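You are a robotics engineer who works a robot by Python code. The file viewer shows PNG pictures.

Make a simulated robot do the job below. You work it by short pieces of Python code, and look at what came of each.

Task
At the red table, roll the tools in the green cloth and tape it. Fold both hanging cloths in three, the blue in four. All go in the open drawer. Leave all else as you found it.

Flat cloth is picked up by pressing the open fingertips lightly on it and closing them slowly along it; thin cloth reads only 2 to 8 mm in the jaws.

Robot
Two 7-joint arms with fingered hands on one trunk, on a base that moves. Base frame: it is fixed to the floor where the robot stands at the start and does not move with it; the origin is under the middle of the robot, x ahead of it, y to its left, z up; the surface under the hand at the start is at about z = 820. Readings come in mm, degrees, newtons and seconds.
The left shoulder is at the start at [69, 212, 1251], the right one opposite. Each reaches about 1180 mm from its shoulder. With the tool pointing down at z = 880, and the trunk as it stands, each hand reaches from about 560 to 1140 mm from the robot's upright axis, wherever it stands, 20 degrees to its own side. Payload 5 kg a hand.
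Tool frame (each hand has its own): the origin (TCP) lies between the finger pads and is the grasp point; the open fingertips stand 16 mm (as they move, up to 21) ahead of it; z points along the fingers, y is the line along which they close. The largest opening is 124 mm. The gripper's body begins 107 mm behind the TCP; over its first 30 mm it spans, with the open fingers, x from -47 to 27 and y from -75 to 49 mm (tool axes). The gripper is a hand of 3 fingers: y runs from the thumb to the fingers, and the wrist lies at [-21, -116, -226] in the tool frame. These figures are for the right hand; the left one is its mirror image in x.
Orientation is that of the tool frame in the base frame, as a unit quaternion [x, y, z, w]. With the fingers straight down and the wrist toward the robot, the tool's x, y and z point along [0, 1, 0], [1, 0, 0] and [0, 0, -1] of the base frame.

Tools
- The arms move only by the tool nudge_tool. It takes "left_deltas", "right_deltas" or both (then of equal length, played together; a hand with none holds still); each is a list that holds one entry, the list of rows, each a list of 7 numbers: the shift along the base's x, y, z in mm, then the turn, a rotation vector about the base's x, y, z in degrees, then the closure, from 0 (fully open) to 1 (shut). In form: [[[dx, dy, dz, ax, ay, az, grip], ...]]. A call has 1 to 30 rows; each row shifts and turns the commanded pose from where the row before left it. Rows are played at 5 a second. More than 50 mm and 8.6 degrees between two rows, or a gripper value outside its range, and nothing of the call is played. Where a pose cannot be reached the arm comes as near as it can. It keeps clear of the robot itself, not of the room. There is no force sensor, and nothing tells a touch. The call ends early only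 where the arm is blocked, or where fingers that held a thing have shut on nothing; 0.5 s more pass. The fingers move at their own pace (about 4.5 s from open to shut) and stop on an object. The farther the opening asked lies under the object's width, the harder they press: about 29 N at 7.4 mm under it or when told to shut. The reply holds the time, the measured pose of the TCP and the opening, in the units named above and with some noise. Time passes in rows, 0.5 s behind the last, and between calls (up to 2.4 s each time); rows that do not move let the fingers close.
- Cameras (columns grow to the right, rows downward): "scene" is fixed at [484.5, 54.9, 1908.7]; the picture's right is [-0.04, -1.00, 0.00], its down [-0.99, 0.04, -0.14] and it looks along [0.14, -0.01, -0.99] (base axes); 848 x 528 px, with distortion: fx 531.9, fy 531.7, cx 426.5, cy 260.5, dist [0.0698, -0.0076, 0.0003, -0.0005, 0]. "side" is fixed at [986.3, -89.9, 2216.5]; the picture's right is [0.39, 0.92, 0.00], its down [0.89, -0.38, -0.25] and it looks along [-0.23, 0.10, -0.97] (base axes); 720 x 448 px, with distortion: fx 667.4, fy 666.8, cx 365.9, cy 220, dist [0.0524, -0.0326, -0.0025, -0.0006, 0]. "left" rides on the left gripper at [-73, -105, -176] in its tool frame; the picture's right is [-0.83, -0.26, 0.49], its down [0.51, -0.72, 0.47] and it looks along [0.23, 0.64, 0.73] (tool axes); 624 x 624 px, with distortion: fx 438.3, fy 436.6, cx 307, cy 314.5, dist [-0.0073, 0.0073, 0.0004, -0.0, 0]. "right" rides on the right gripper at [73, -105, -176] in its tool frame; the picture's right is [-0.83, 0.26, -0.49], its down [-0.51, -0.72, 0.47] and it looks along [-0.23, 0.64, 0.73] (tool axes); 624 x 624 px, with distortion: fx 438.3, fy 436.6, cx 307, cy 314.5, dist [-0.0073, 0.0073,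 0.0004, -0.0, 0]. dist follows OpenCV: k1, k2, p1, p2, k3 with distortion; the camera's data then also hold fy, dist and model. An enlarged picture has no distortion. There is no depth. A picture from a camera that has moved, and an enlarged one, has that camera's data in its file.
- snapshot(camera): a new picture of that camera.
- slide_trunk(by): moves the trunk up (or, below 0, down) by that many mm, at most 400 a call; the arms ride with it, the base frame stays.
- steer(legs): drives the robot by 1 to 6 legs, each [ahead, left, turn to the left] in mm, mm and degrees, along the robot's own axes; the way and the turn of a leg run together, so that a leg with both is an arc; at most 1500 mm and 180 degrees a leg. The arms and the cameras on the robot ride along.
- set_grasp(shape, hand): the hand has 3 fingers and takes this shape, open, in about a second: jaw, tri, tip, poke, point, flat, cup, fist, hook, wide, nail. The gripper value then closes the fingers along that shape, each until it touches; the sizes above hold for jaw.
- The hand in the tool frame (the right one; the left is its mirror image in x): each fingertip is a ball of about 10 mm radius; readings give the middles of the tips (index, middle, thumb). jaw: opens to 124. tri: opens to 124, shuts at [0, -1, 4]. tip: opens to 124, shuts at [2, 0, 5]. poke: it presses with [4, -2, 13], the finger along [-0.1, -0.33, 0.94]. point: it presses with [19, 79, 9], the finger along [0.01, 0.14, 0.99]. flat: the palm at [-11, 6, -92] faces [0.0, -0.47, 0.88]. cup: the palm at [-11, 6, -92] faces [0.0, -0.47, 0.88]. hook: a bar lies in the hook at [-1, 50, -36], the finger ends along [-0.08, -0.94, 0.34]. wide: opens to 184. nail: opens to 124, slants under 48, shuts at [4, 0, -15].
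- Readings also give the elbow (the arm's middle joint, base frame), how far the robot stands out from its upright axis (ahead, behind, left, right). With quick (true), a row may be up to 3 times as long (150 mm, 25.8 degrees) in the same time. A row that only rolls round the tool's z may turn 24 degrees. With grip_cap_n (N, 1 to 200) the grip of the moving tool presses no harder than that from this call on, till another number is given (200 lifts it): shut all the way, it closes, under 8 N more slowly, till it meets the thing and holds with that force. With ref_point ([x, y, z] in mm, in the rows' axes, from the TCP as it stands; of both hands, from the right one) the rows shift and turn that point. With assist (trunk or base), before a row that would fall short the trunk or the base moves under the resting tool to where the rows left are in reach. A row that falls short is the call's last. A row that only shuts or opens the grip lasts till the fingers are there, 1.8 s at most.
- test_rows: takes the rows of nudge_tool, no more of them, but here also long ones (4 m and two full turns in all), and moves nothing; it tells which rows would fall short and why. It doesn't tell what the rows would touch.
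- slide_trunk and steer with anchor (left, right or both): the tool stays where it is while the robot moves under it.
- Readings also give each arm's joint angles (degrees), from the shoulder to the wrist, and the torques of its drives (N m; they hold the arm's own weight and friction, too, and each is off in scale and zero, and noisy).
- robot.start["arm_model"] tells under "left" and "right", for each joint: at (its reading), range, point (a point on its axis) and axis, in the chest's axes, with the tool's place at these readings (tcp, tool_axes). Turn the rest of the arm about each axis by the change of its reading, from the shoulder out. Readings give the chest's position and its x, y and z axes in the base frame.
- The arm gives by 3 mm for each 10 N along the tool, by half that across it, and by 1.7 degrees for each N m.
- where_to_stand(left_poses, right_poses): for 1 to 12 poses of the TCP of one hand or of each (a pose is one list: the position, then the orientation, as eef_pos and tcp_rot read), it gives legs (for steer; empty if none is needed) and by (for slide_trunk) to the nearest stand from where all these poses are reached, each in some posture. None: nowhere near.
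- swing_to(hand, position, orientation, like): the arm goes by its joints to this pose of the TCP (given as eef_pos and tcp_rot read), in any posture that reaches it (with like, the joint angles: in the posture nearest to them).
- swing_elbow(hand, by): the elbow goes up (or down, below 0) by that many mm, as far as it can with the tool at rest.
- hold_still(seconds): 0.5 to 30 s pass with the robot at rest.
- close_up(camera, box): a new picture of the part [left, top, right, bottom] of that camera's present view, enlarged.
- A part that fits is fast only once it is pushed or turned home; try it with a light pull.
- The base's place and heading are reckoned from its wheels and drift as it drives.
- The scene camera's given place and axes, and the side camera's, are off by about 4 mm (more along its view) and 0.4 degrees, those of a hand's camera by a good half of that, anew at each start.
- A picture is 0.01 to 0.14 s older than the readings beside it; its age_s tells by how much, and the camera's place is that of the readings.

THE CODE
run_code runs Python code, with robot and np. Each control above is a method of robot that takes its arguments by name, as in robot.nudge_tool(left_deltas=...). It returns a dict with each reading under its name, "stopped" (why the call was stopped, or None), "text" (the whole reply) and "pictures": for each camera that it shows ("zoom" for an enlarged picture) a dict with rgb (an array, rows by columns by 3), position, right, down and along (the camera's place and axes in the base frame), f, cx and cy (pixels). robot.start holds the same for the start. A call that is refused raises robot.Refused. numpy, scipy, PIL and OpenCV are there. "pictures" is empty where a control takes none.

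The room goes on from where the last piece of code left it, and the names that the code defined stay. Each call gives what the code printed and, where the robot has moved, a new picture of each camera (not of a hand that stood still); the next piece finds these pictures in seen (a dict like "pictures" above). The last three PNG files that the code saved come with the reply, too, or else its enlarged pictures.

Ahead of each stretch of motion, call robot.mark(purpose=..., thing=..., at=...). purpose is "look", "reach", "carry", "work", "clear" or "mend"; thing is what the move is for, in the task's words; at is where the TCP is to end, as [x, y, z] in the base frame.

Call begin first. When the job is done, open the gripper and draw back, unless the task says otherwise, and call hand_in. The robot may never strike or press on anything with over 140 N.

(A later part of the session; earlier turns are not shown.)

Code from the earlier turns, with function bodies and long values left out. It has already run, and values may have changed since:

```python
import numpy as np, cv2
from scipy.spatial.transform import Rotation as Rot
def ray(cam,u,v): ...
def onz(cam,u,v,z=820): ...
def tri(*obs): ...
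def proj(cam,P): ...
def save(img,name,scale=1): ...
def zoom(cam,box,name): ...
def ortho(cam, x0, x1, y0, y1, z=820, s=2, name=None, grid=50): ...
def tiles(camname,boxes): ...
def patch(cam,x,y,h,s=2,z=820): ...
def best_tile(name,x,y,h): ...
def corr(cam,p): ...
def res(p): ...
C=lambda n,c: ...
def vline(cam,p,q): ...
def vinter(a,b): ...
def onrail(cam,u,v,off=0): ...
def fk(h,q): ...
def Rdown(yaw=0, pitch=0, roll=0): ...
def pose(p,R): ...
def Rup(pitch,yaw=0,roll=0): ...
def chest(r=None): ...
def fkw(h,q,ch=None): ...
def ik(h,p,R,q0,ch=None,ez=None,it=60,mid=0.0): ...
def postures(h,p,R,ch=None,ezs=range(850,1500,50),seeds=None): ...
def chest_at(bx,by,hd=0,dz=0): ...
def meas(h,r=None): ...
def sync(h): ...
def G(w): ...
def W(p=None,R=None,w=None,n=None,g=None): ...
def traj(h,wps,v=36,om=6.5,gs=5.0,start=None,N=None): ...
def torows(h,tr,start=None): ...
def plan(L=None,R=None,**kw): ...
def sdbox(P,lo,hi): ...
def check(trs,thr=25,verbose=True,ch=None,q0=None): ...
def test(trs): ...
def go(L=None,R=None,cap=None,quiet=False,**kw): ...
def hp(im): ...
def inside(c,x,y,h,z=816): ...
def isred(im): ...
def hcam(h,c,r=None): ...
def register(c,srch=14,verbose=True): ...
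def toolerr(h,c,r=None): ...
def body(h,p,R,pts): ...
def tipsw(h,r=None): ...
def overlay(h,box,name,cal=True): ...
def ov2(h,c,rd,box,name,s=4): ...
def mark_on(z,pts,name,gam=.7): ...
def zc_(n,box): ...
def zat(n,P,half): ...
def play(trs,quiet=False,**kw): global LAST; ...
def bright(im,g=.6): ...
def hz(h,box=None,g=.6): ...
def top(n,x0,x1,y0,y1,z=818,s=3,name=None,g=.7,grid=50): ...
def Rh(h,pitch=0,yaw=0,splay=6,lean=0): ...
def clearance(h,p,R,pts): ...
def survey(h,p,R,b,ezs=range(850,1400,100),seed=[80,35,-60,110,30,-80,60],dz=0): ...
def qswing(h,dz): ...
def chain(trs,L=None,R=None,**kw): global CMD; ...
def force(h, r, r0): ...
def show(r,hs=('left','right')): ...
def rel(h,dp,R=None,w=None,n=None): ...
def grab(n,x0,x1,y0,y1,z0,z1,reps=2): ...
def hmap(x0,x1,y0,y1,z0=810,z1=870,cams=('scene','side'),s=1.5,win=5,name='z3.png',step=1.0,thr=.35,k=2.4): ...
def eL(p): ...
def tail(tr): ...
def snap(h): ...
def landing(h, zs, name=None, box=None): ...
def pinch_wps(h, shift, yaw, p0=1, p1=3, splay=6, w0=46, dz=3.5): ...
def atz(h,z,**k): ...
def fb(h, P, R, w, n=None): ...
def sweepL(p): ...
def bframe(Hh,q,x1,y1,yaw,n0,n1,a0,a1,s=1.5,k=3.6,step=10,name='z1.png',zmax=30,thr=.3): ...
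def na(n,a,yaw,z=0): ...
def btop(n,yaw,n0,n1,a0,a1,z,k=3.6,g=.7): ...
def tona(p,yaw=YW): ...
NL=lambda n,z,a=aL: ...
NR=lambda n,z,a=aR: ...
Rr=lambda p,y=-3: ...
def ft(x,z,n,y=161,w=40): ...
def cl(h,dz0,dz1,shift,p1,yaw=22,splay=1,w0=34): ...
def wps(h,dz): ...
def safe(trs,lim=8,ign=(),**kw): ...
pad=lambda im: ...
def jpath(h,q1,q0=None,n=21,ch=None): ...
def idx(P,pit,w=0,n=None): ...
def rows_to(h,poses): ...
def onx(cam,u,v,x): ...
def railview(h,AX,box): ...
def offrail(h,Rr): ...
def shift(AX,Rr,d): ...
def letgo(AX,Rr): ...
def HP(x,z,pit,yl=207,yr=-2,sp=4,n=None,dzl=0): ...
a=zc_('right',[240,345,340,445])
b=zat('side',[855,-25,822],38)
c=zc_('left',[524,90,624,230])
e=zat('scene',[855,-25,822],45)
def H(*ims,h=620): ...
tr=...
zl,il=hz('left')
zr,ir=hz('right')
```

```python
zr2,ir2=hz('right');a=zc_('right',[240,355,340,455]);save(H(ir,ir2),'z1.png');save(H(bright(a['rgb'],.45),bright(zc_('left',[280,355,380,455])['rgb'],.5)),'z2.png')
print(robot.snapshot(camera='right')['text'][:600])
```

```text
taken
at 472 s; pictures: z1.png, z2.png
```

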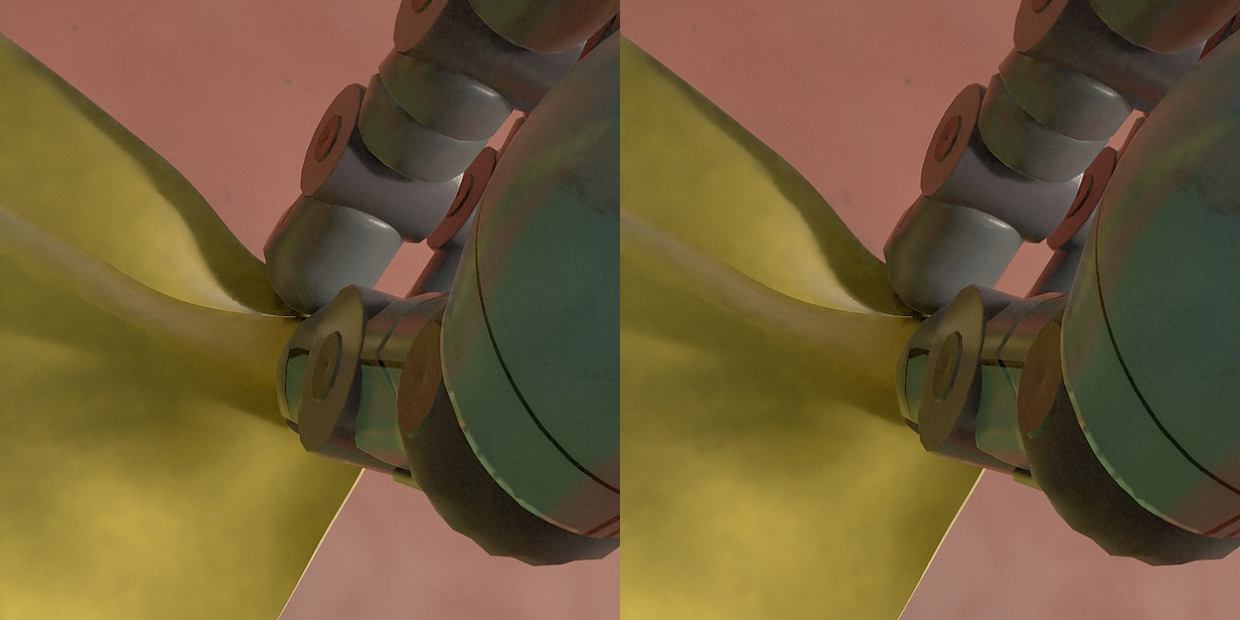

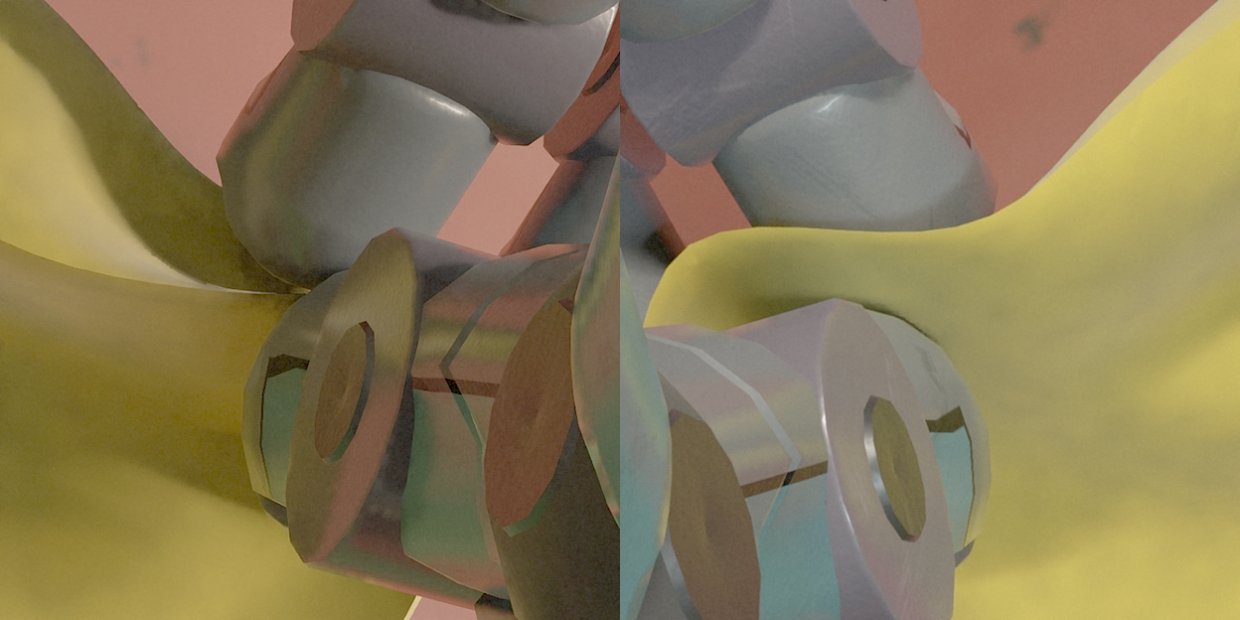

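```python
robot.mark(purpose='mend',thing='yellow cloth, right end of the fold',at=[858,-25,832])
tr=plan(L=[W([843,187,845],None,n=4),W([843,187,842],None,n=7)],R=[W([849,-25,846],None,0,n=4),W([855,-25,848],Rh('right',-3,0,4),38,n=7)])
safe(tr,ign=('table',))
r=play(tr)
zr,ir=landing('right',819);zl,il=hz('left');save(np.hstack([il,ir]),'z1.png')
Hh,q,im=hmap(760,920,-80,230,k=3,win=2.5,thr=.3,z0=808,z1=848,name='z3.png')
```

```text
left N 11 near: {} unreach [] elbow [ 437.  529. 1183.] q [ 109.   15. -101.   66.   55.  -53.   63.]
right N 11 near: {} unreach [] elbow [ 349. -235. 1103.] q [ 93.  36. -70.  67.  55. -58.  29.]
arm-arm (41, 'cam', 'cam', 0)
left t 474.8 p [842.7 187.  841.4] err [-0.3  0.  -0.6] rerr [ 0.2 -0.3  0.2] w 7.0 elbow [ 438.  529. 1183.]
    q [109, 15, -102, 66, 54, -54, 64] tips [[-8.5, 10.6, 4.2], [15.7, 9.6, 2.9], [-0.2, -7.9, 1.3]] tq [63.92, -0.35, 12.88, -0.58, -0.3, 0.57, -0.34]
right t 474.8 p [855.9 -25.5 847.5] err [ 0.9 -0.5 -0.5] rerr [ 0.1 -0.3 -0.2] w 33.8 elbow [ 349. -236. 1104.]
    q [93, 36, -70, 68, 55, -57, 30] tips [[9.4, 27.6, 4.9], [-14.3, 27.8, 5.2], [0.2, -29.2, 4.3]] tq [39.67, 7.88, 14.24, 7.75, -0.27, 1.24, 0.26]
at 475 s; pictures: scene, right, left, side, z1.png, z3.png
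```

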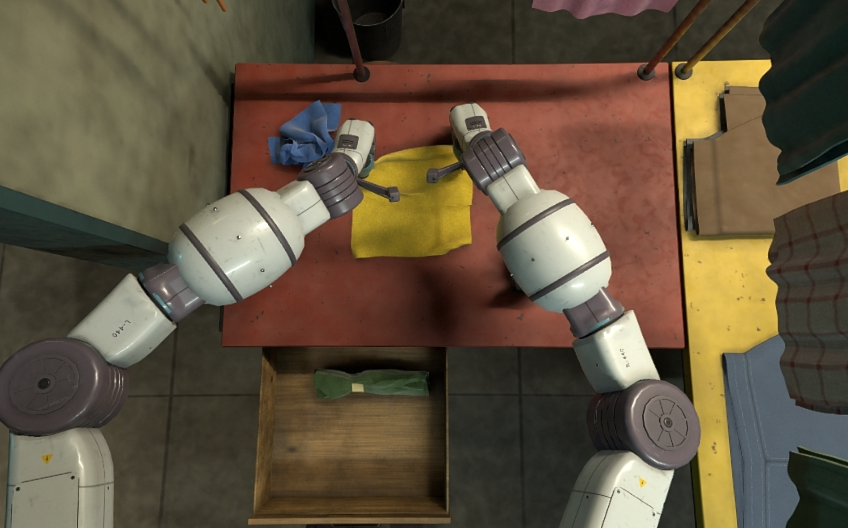

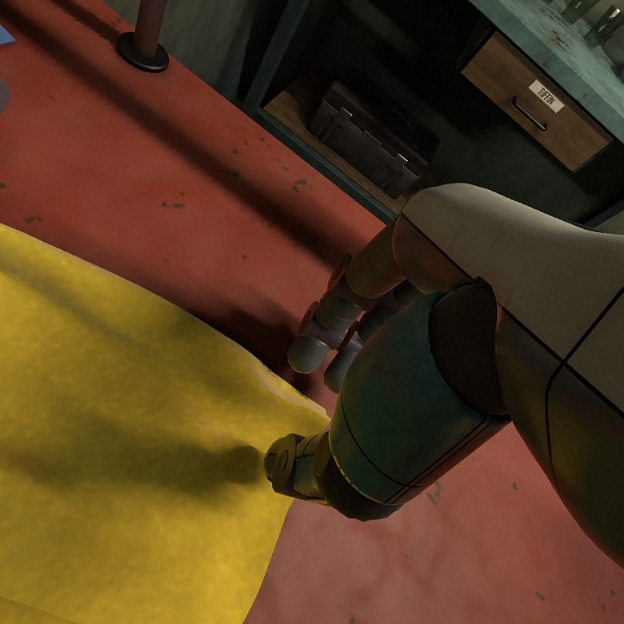

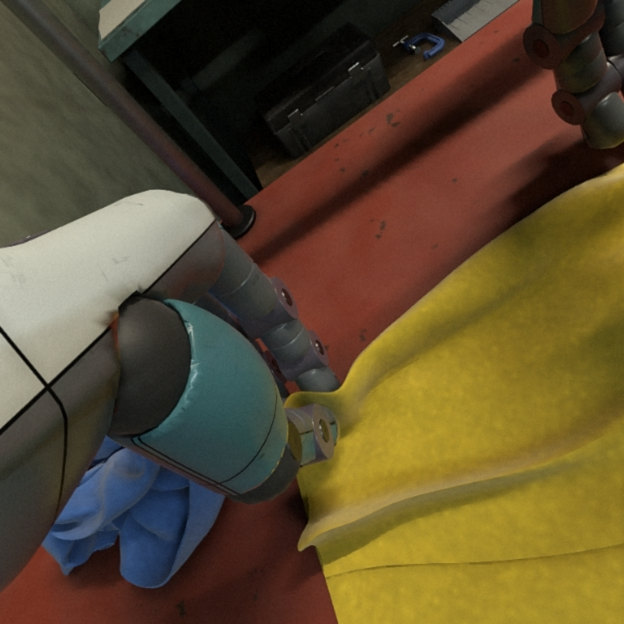

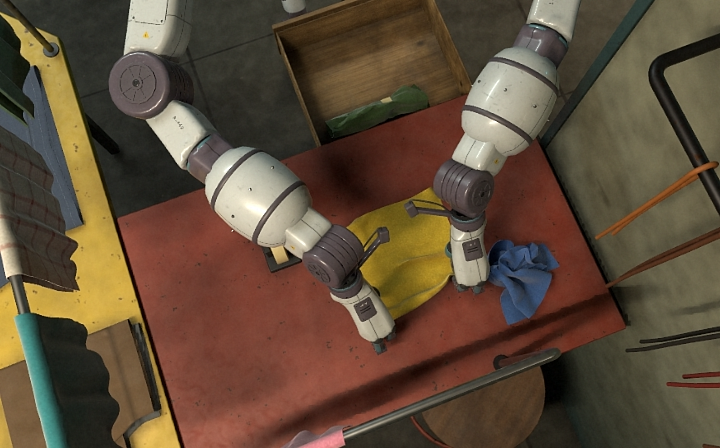

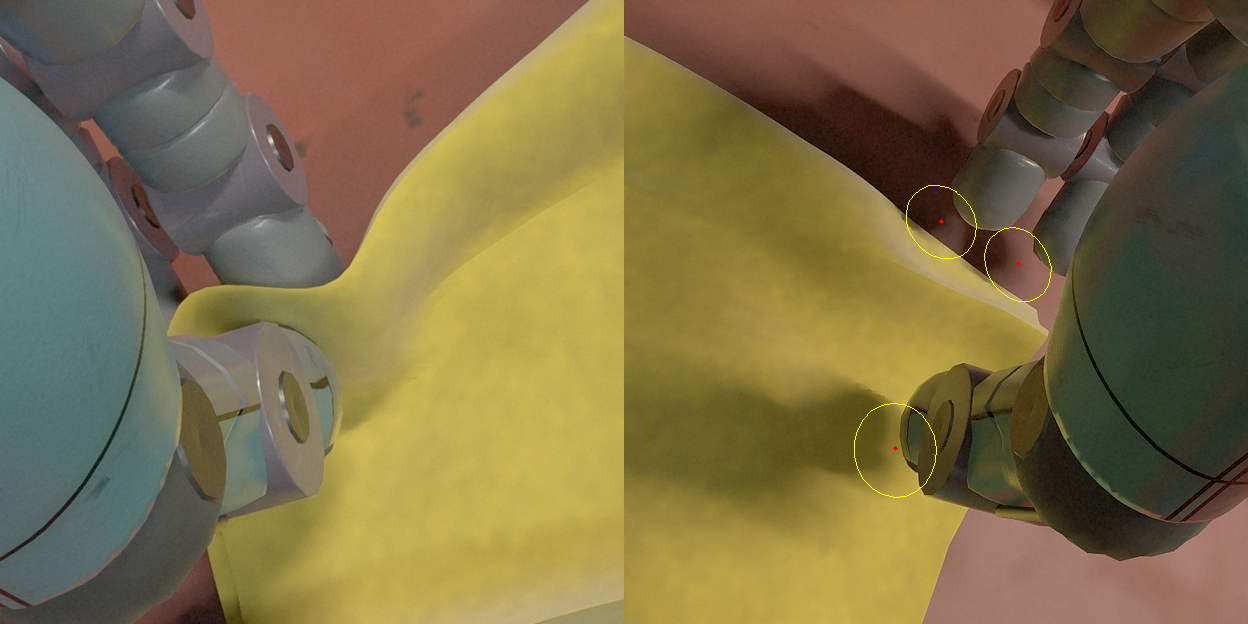

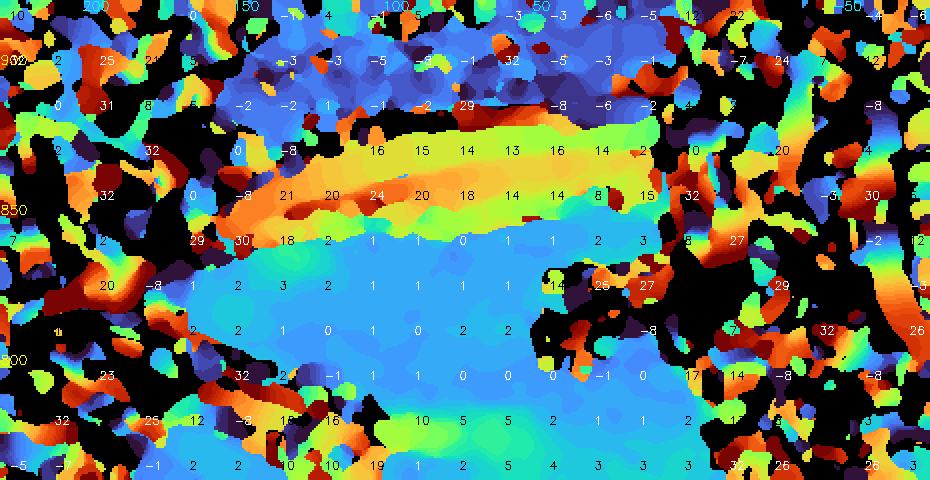

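```python
tr=plan(R=[W([860,-22,840],None,36,n=2),W([860,-22,833],None,36,n=2),W(n=1),W([855,-22,833],None,22,n=4)])
safe(tr,ign=('table',))
r=play(tr)
zr,ir=hz('right');a=zc_('left',[500,60,624,220]);save(H(ir,bright(a['rgb'],.6)),'z1.png')
```

```text
right N 9 near: {} unreach [] elbow [ 350. -232. 1098.] q [ 93.  35. -71.  67.  55. -57.  30.]
arm-arm (41, 'cam', 'cam', 8)
right t 477.2 p [855.9 -22.8 832.4] err [ 0.9 -0.8 -0.6] rerr [ 0.1 -0.3 -0.2] w 19.0 elbow [ 349. -232. 1096.]
    q [92, 35, -70, 67, 54, -56, 30] tips [[8.4, 13.5, 2.9], [-15.2, 15.8, 3.1], [0.8, -10.4, 0.4]] tq [39.06, 7.1, 13.01, 7.39, -0.07, 1.26, 0.14]
at 477 s; pictures: scene, right, side, z1.png
```

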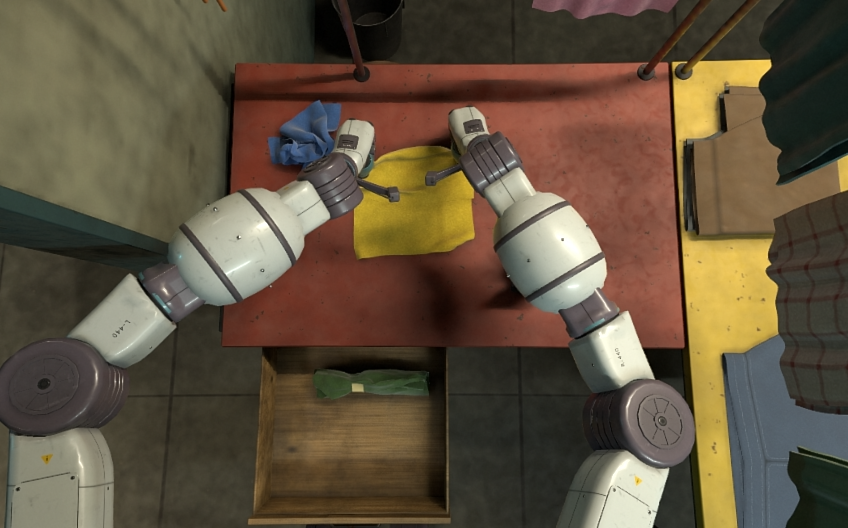

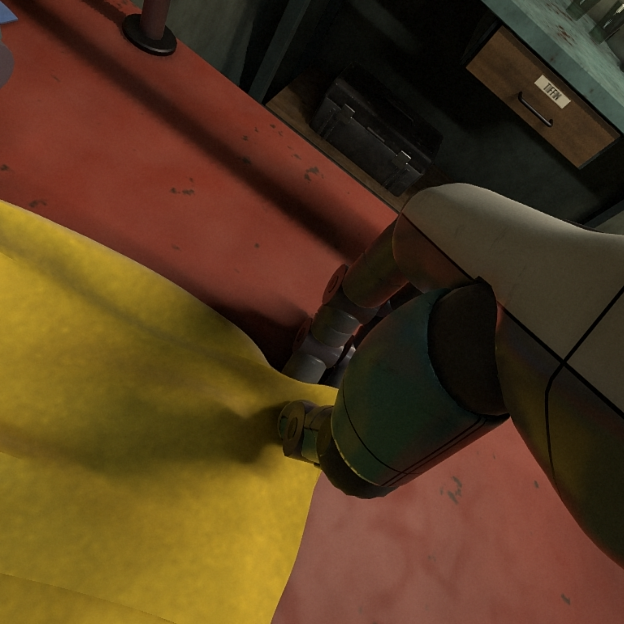

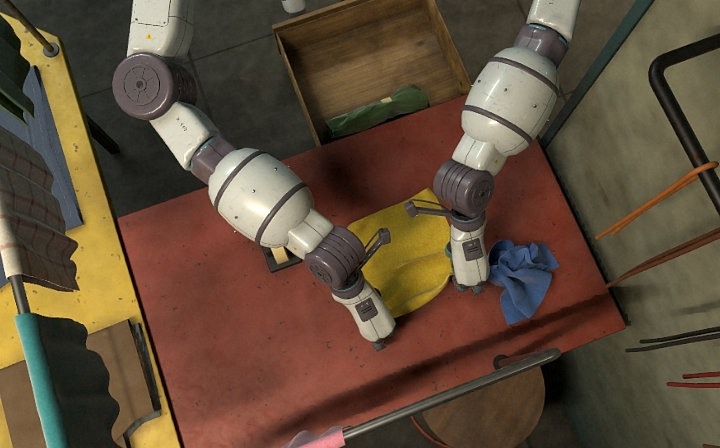

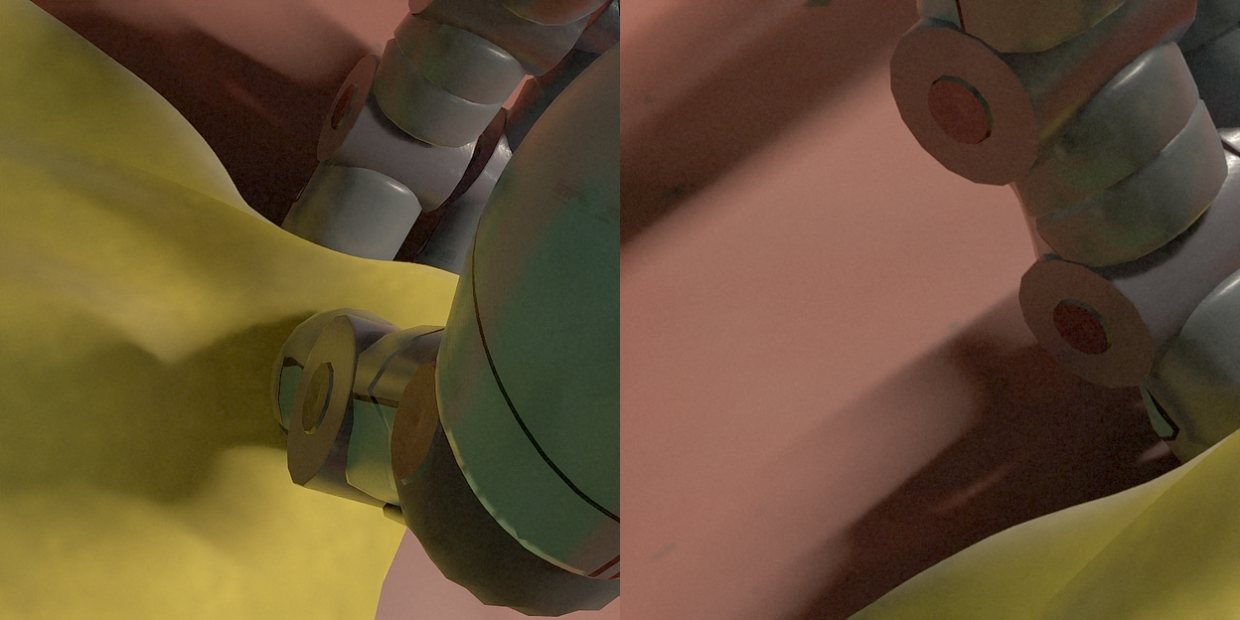

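```python
tr=plan(R=[W([854,-22,833],Rh('right',-1,0,4),0,n=4),W(n=2)])
r=play(tr,quiet=True);print(r['right_gripper_width'])
robot.mark(purpose='carry',thing='yellow cloth',at=[240,305,920])
tr=plan(L=[W([842,187,848],None,n=3),W([828,187,885],Rh('left',2,0,4),n=3)],R=[W([850,-22,846],None,n=3),W([830,-22,887],Rh('right',2,0,4),n=3)])
safe(tr,ign=('table',))
r=play(tr)
zl,il=hz('left');zr,ir=hz('right');save(np.hstack([il,ir]),'z1.png')
```

```text
11.4
left N 6 near: {} unreach [] elbow [ 435.  552. 1208.] q [ 112.   18. -101.   73.   53.  -56.   67.]
right N 6 near: {} unreach [] elbow [ 324. -272. 1110.] q [ 93.  41. -69.  79.  50. -58.  36.]
arm-arm (38, 'cam', 'cam', 3)
left t 480.6 p [827.2 186.6 883.8] err [-0.8 -0.4 -1.2] rerr [ 0.1 -0.3  0. ] w 7.0 elbow [ 435.  553. 1208.]
    q [112, 18, -101, 73, 52, -56, 68] tips [[-8.5, 10.6, 4.2], [15.7, 9.6, 2.9], [-0.2, -7.9, 1.3]] tq [62.67, -0.84, 13.93, -0.77, -0.41, 0.44, -0.35]
right t 480.6 p [830.  -23.  886.5] err [-0.  -1.  -0.5] rerr [-0.2 -0.2 -0. ] w 11.2 elbow [ 324. -273. 1112.]
    q [93, 41, -70, 79, 50, -58, 37] tips [[8.9, 11.5, 3.4], [-15.2, 11.4, 2.6], [0.4, -7.8, 1.7]] tq [38.79, 8.07, 14.42, 6.84, -0.51, 1.23, 0.11]
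at 481 s; pictures: scene, right, left, side, z1.png
```

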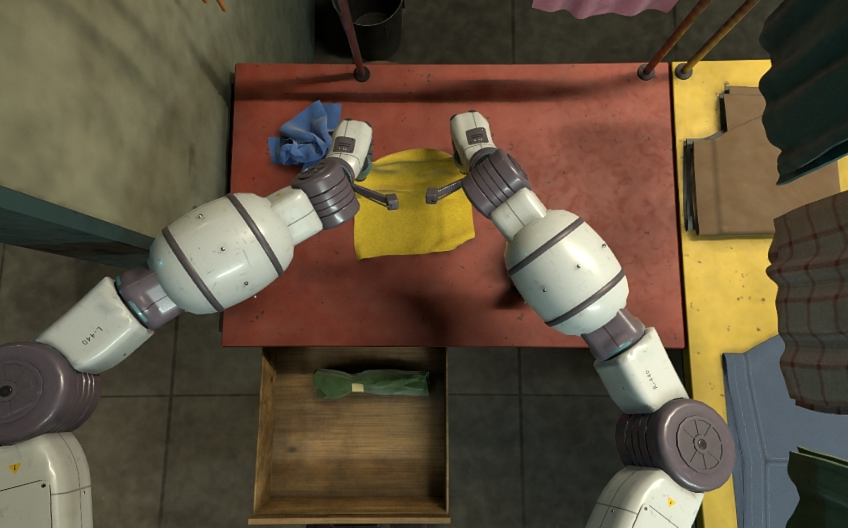

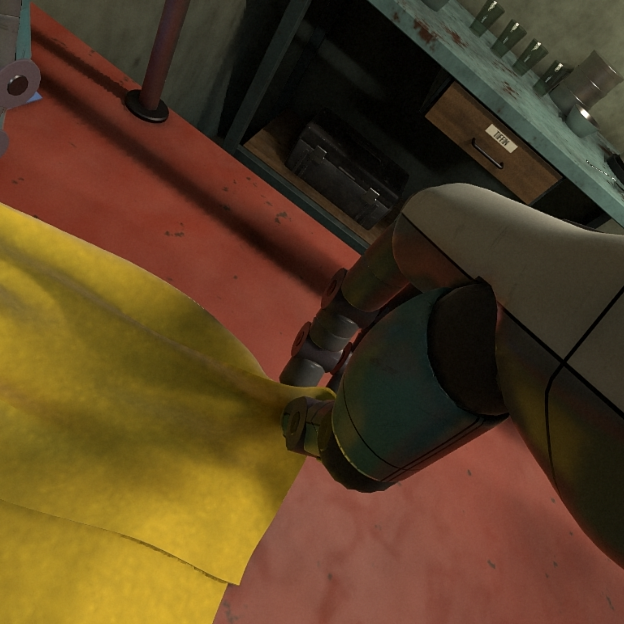

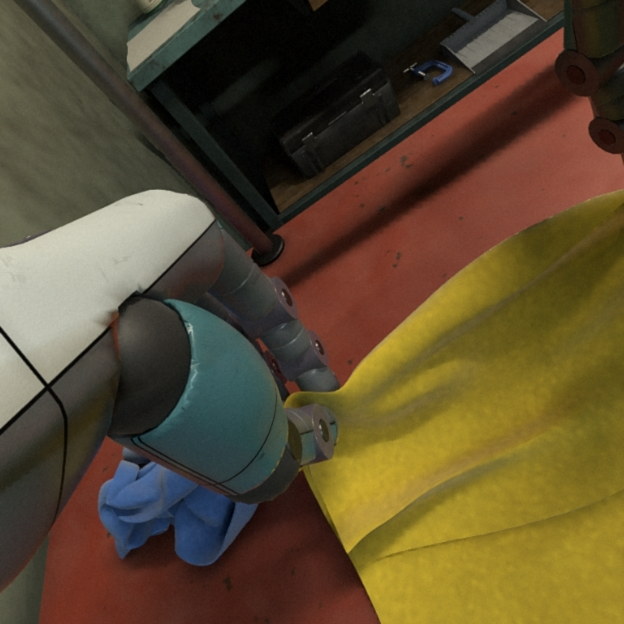

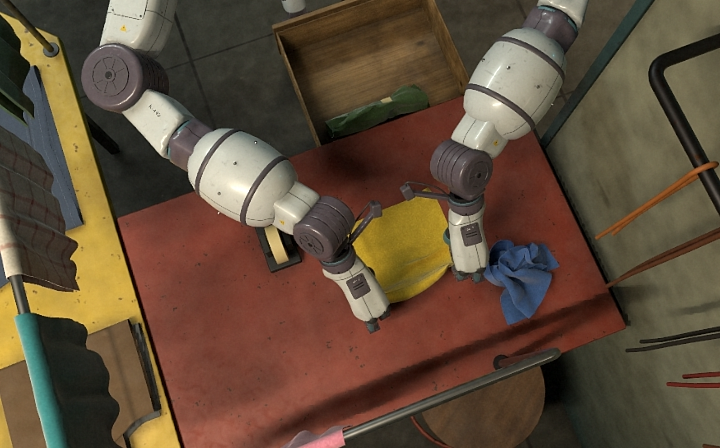

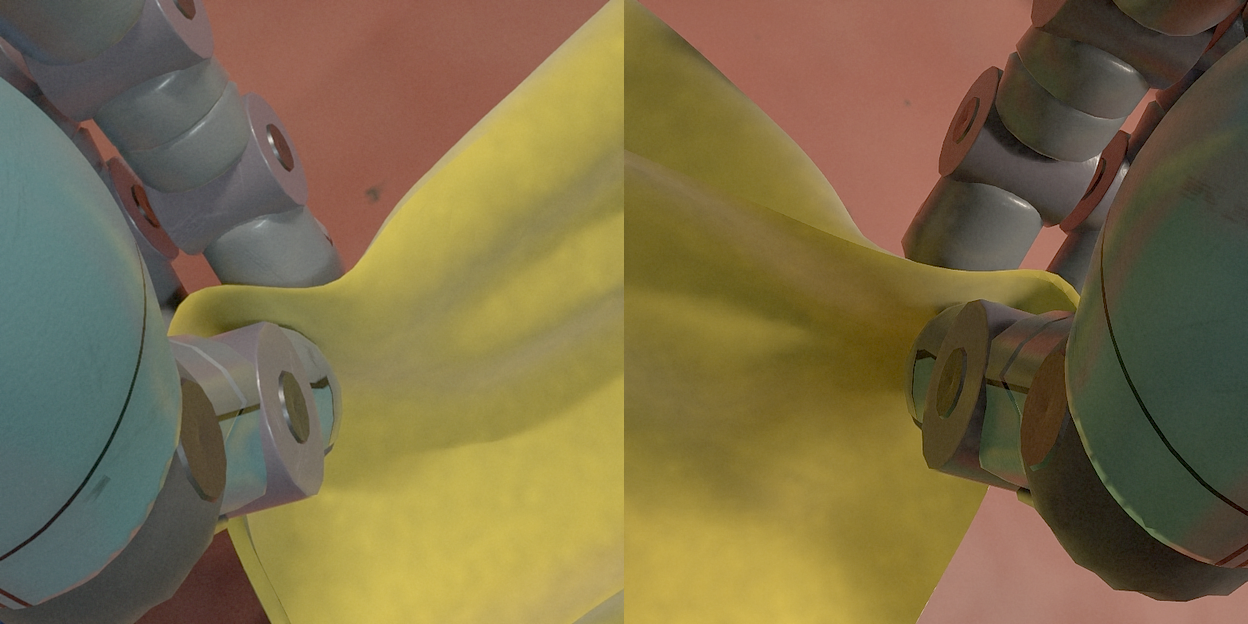

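```python
def two(lst,yl,yr,sp=4):
    L=[];R=[]
    for e in lst:
        x,dy,z,pit=e[:4];n=e[4] if len(e)>4 else None
        L.append(W([x,yl+dy,z],Rh('left',pit,0,sp),n=n));R.append(W([x,yr+dy,z+2],Rh('right',pit,0,sp),n=n))
    return dict(L=L,R=R)
for pit in (8,16,24):
    tr=plan(**two([(775,0,975,pit*.5),(700,20,1050,pit*.85),(660,45,1085,pit)],187,-23),v=30)
    try: safe(tr)
    except Exception as e: print(e)
```

```text
left N 11 near: {} unreach [] elbow [ 380.  682. 1321.] q [126.  34. -97. 112.  53. -75.  80.]
right N 11 near: {} unreach [] elbow [ 264. -354. 1182.] q [100.  55. -64. 116.  50. -78.  53.]
arm-arm (38, 'cam', 'cam', 0)
left N 11 near: {} unreach [] elbow [ 378.  688. 1314.] q [126.  35. -99. 116.  42. -76.  86.]
right N 11 near: {'sidecloth': (19, 'fore', 9)} unreach [] elbow [ 247. -365. 1171.] q [ 97.  57. -64. 121.  41. -74.  57.]
arm-arm (38, 'cam', 'cam', 0)
left N 11 near: {} unreach [] elbow [ 377.  692. 1303.] q [ 124.   36. -100.  120.   31.  -78.   91.]
right N 11 near: {'sidecloth': (10, 'fore', 9)} unreach [] elbow [ 230. -373. 1158.] q [ 93.  59. -63. 124.  31. -70.  61.]
arm-arm (38, 'cam', 'cam', 0)
at 481 s; pictures: none, as the robot has not moved
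```

```python
tr=plan(**two([(775,2,975,4),(705,20,1052,7),(660,65,1085,9),(630,112,1088,10)],187,-23),v=28)
safe(tr);r=play(tr)
save(H(bright(snap('left')['rgb'],.7),bright(snap('right')['rgb'],.7)),'z1.png')
```

```text
left N 14 near: {} unreach [] elbow [ 335.  747. 1317.] q [127.  44. -98. 120.  50. -74.  80.]
right N 14 near: {} unreach [] elbow [ 295. -326. 1175.] q [100.  50. -66. 122.  45. -84.  61.]
arm-arm (38, 'cam', 'cam', 0)
left t 483.9 p [ 629.3  298.7 1087.5] err [-0.7 -0.3 -0.5] rerr [-0.  -0.1  0.1] w 4.7 elbow [ 336.  746. 1317.]
    q [127, 44, -98, 120, 50, -75, 80] tips [[-9.4, 11.6, 5.3], [16.3, 9.1, 4.2], [-1.2, -7.0, 1.7]] tq [47.23, -2.2, 14.25, -2.92, -0.87, 0.28, -0.32]
right t 483.9 p [ 630.4   89.2 1089.7] err [ 0.4  0.2 -0.3] rerr [-0.1 -0.2 -0.1] w 11.2 elbow [ 294. -326. 1175.]
    q [100, 50, -66, 122, 45, -84, 61] tips [[8.9, 11.5, 3.4], [-15.2, 11.4, 2.6], [0.4, -7.8, 1.7]] tq [30.1, 5.4, 14.02, 2.14, -1.38, 0.77, 0.2]
at 484 s; pictures: scene, right, left, side, z1.png
```

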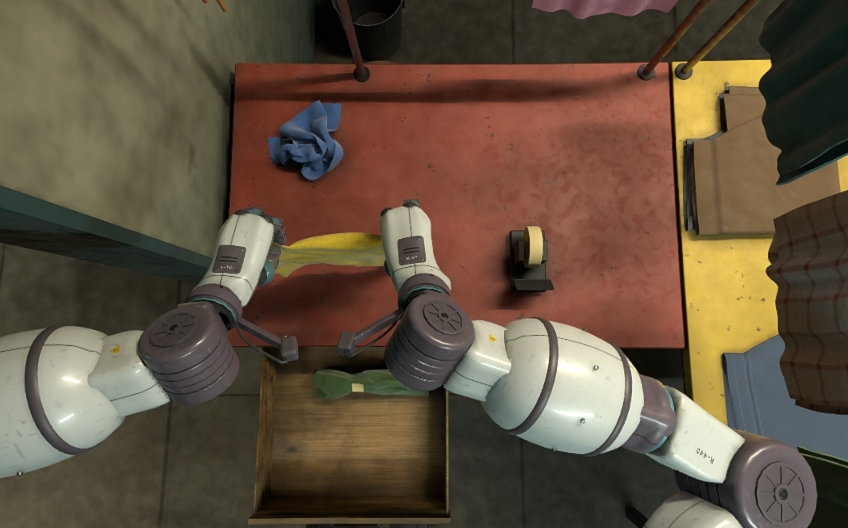

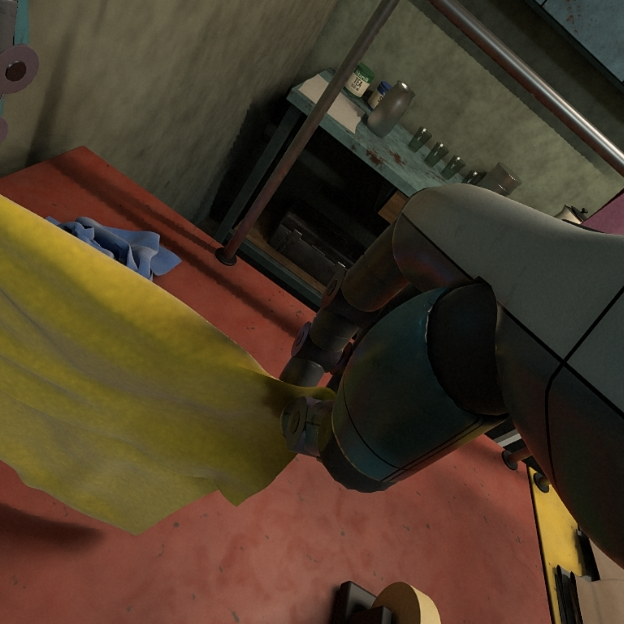

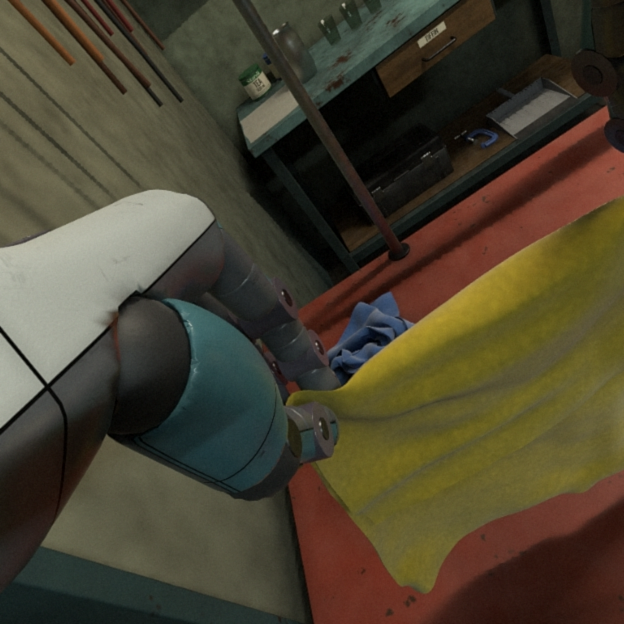

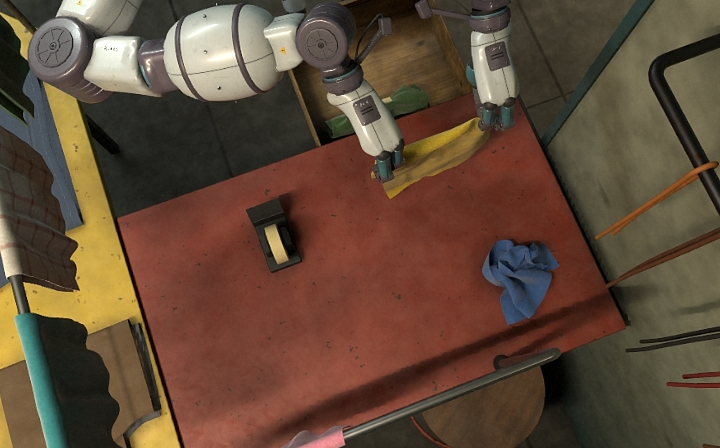

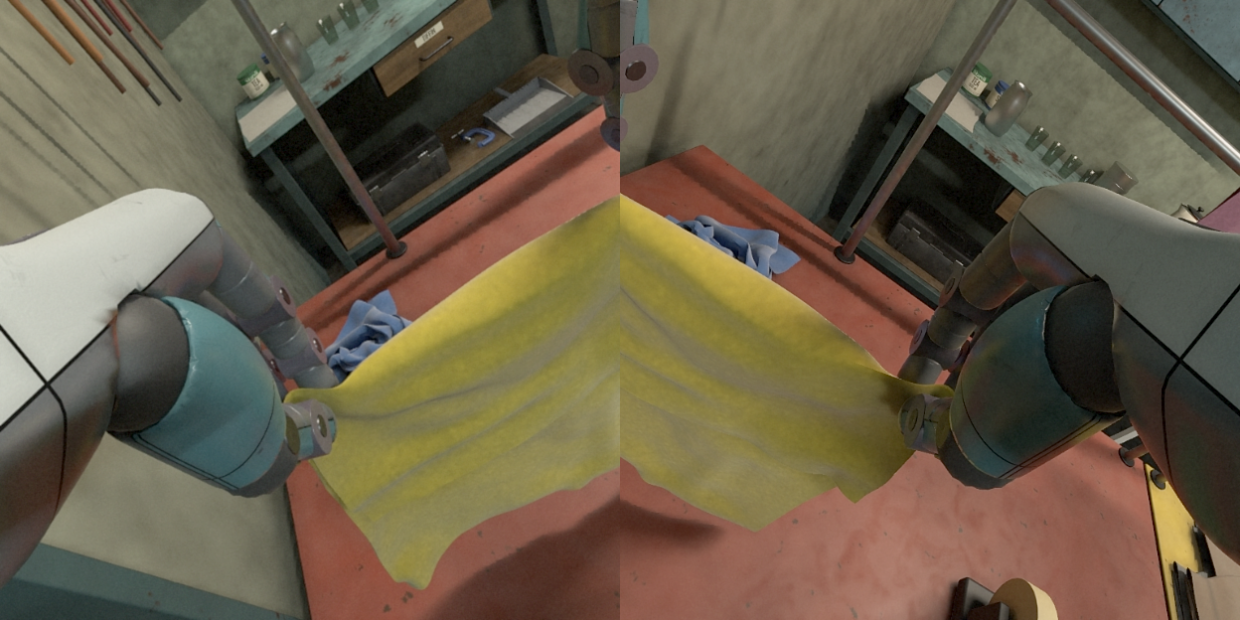

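```python
zs_=zc_('side',[350,100,510,200]);zc2=zc_('scene',[250,200,410,300]);zr=zc_('right',[0,350,280,630-6]);zl=zc_('left',[290,340,574,624])
save(H(bright(zs_['rgb'],.7),bright(zc2['rgb'],.7),h=448),'z1.png');save(H(bright(zl['rgb'],.6),bright(zr['rgb'],.6),h=624),'z2.png')
print(zs_['rgb'].shape,zc2['rgb'].shape,zl['rgb'].shape,zr['rgb'].shape)
```

```text
(450, 720, 3) (527, 848, 3) (624, 624, 3) (624, 624, 3)
at 486 s; pictures: z1.png, z2.png
```

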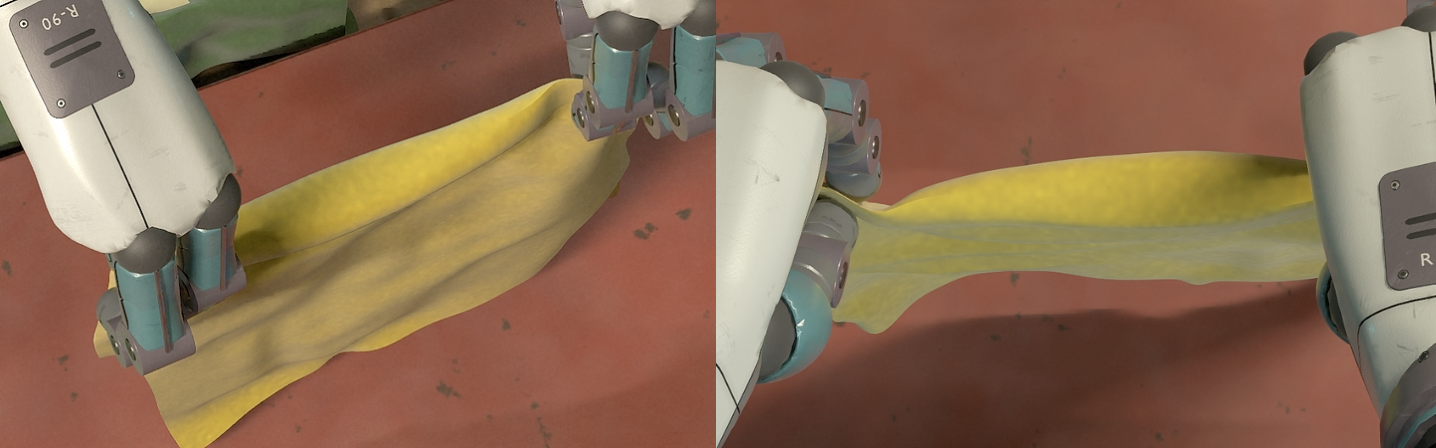

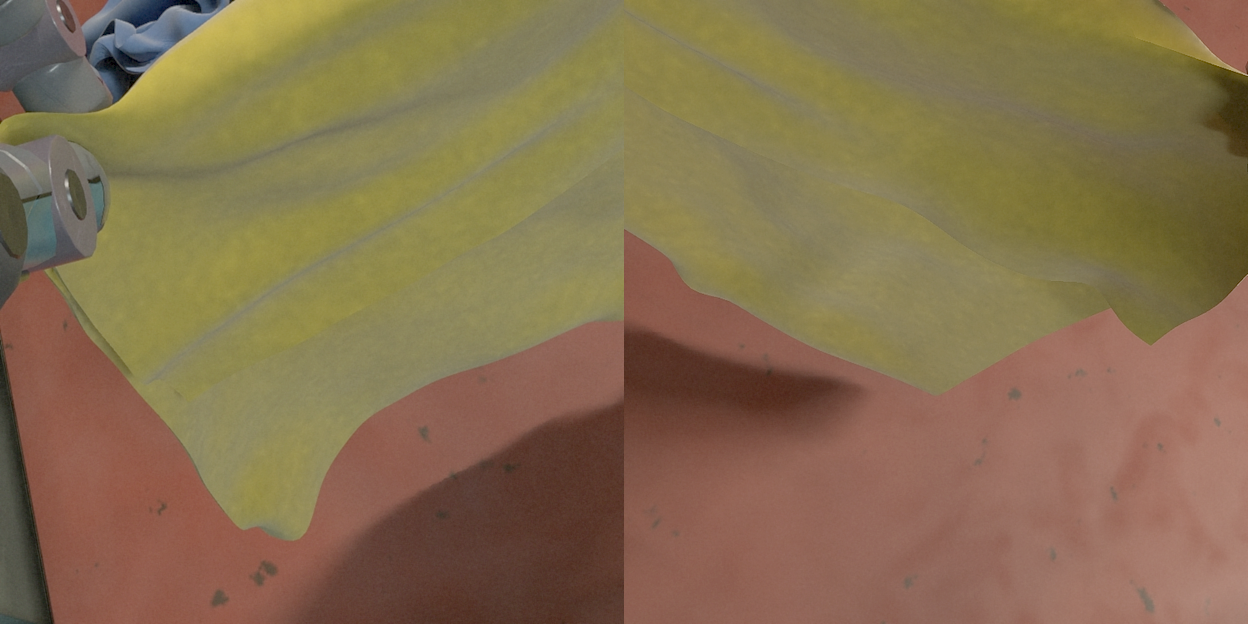

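```python
k=450/448;k2=527/448
print('R bottom',tri((zs_,184*k,453*k),(zr,313,395)))
print('R flap',tri((zs_,97*k,355*k),(zr,526,345)))
print('L bottom',tri((zc2,(834-716)*k2,320*k2),(zl,245,527)), tri((zc2,(878-716)*k2,333*k2),(zl,298,540)))
print('mid bottom',tri((zc2,(1197-716)*k2,284*k2),(zr,68,288)))
im=top('scene',100,480,20,430,z=662,s=2.2,name='z2.png',g=.55)
```

```text
R bottom (array([643.5, 101.7, 841.5]), [4.5, 4.5])
R flap (array([625.8,  69.4, 982.8]), [0.9, 0.9])
L bottom (array([613.4, 345.2, 893.1]), [2.8, 2.8]) (array([610.3, 334.7, 868.7]), [4.5, 4.5])
mid bottom (array([627.7, 190.8, 862.6]), [0.4, 0.4])
at 486 s; pictures: z2.png
```

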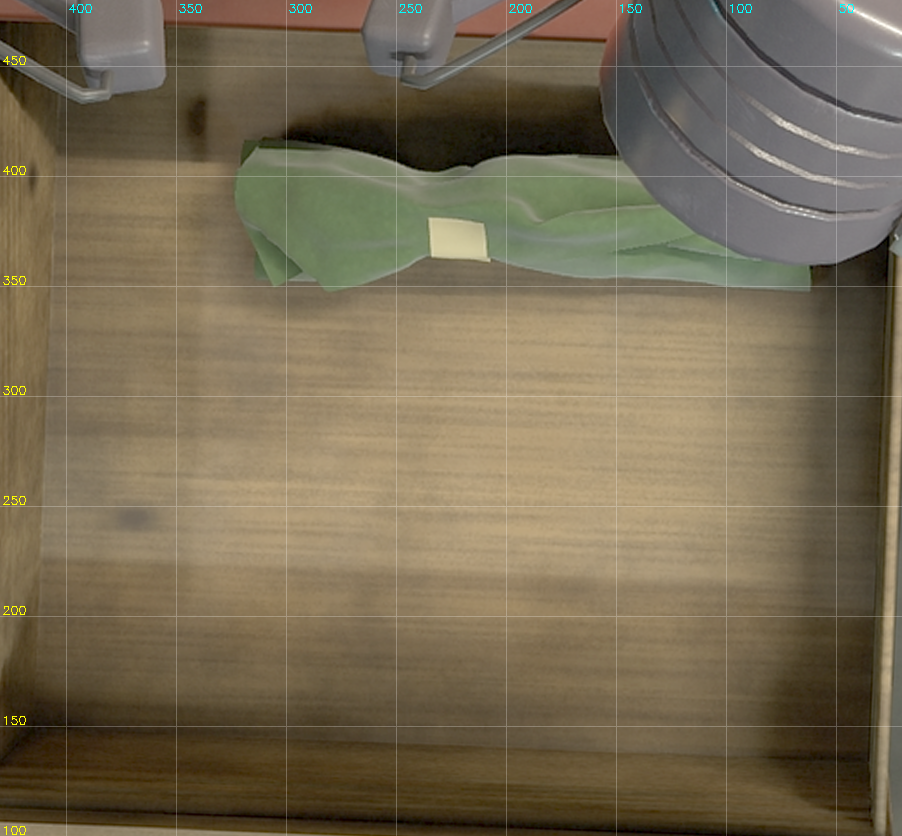

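```python
def pose(p,R): return [float(v) for v in p]+Rot.from_matrix(R).as_quat().tolist()
Ls=[pose([x,299,z],Rh('left',p,0,4)) for x,z,p in [(215,900,4),(347,785,0),(226,690,-3),(215,800,0)]]
Rs=[pose([x,89,z],Rh('right',p,0,4)) for x,z,p in [(215,900,4),(347,785,0),(226,690,-3),(215,800,0)]]
o=robot.where_to_stand(left_poses=Ls,right_poses=Rs);print(o['text'])
for bx in(-260,-290,-320):
    for pit in (4,10,16):
        print(bx,pit,[len(survey(h,[212,y,905],Rh(h,pit,0,4),(bx,228),ezs=range(900,1400,100))) for h,y in(('left',299),('right',89))])
```

```text
legs: [[-150.0, 0.0, 0.0]]
by: 100.0
-260 4 [0, 0]
-260 10 [0, 0]
-260 16 [0, 0]
-290 4 [0, 0]
-290 10 [0, 0]
-290 16 [0, 0]
-320 4 [5, 5]
-320 10 [5, 0]
-320 16 [0, 0]
at 486 s; pictures: scene, side
```

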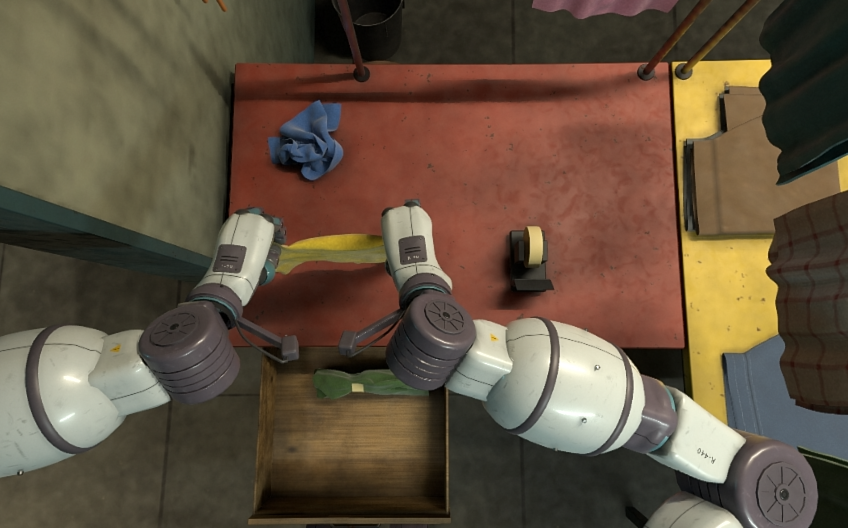

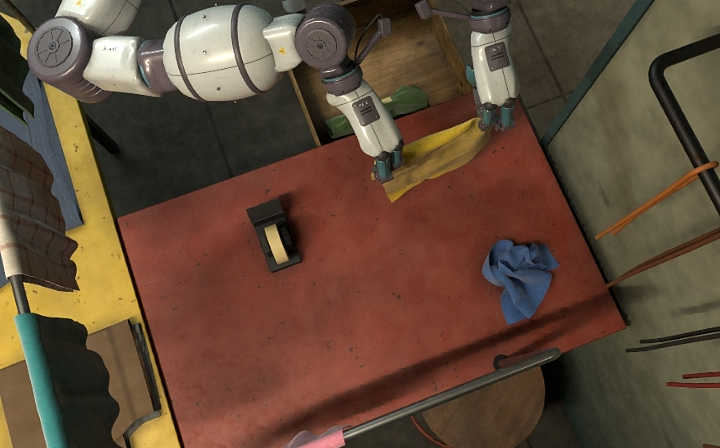

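```python
for (x,z,p) in [(390,1088,10),(330,1050,6),(280,1000,3),(240,950,1),(220,900,0)]:
    print(x,z,[len(survey(h,[x,y,z],Rh(h,p,0,4),(-340,228),ezs=range(1000,1400,100))) for h,y in(('left',299),('right',89))])
robot.mark(purpose='carry',thing='yellow cloth',at=[220,299,895])
r=robot.steer(legs=[[-244,0,0]]);LAST=r;sync('left');sync('right');show(r);print(r['text'][-330:])
```

```text
390 1088 [4, 4]
330 1050 [4, 4]
280 1000 [4, 4]
240 950 [4, 4]
220 900 [4, 4]
left t 488.1 p [ 379.5  296.1 1086.5] err [0. 0. 0.] rerr [0. 0. 0.] w 4.7 elbow [  87.  745. 1317.]
    q [127, 44, -98, 120, 50, -75, 80] tips [[-9.4, 11.6, 5.3], [16.3, 9.1, 4.2], [-1.2, -7.0, 1.7]] tq [46.8, -1.71, 14.07, -2.79, -0.77, 0.29, -0.31]
right t 488.1 p [ 379.8   85.7 1089. ] err [0. 0. 0.] rerr [0. 0. 0.] w 11.2 elbow [  41. -327. 1175.]
    q [100, 50, -66, 122, 45, -84, 61] tips [[8.9, 11.5, 3.4], [-15.2, 11.4, 2.6], [0.4, -7.8, 1.7]] tq [29.98, 5.01, 14.56, 2.55, -1.27, 0.78, 0.16]
 5.01, 14.56, 2.55, -1.27, 0.78, 0.16]
right_elbow: [41.0, -327.1, 1175.0]
trunk travel left (down, up): [-446.0, 118.0]
robot x, y, heading: [-350.4, 230.5, -0.3]
stands out: [790.0, 260.0, 590.0, 640.0]
chest position: [-298.0, 231.2, 1261.2]
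chest axes: [[0.8979, -0.0054, -0.4401], [0.006, 1.0, 0.0], [0.4401, -0.0026, 0.898]]
at 488 s; pictures: scene, right, left, side
```

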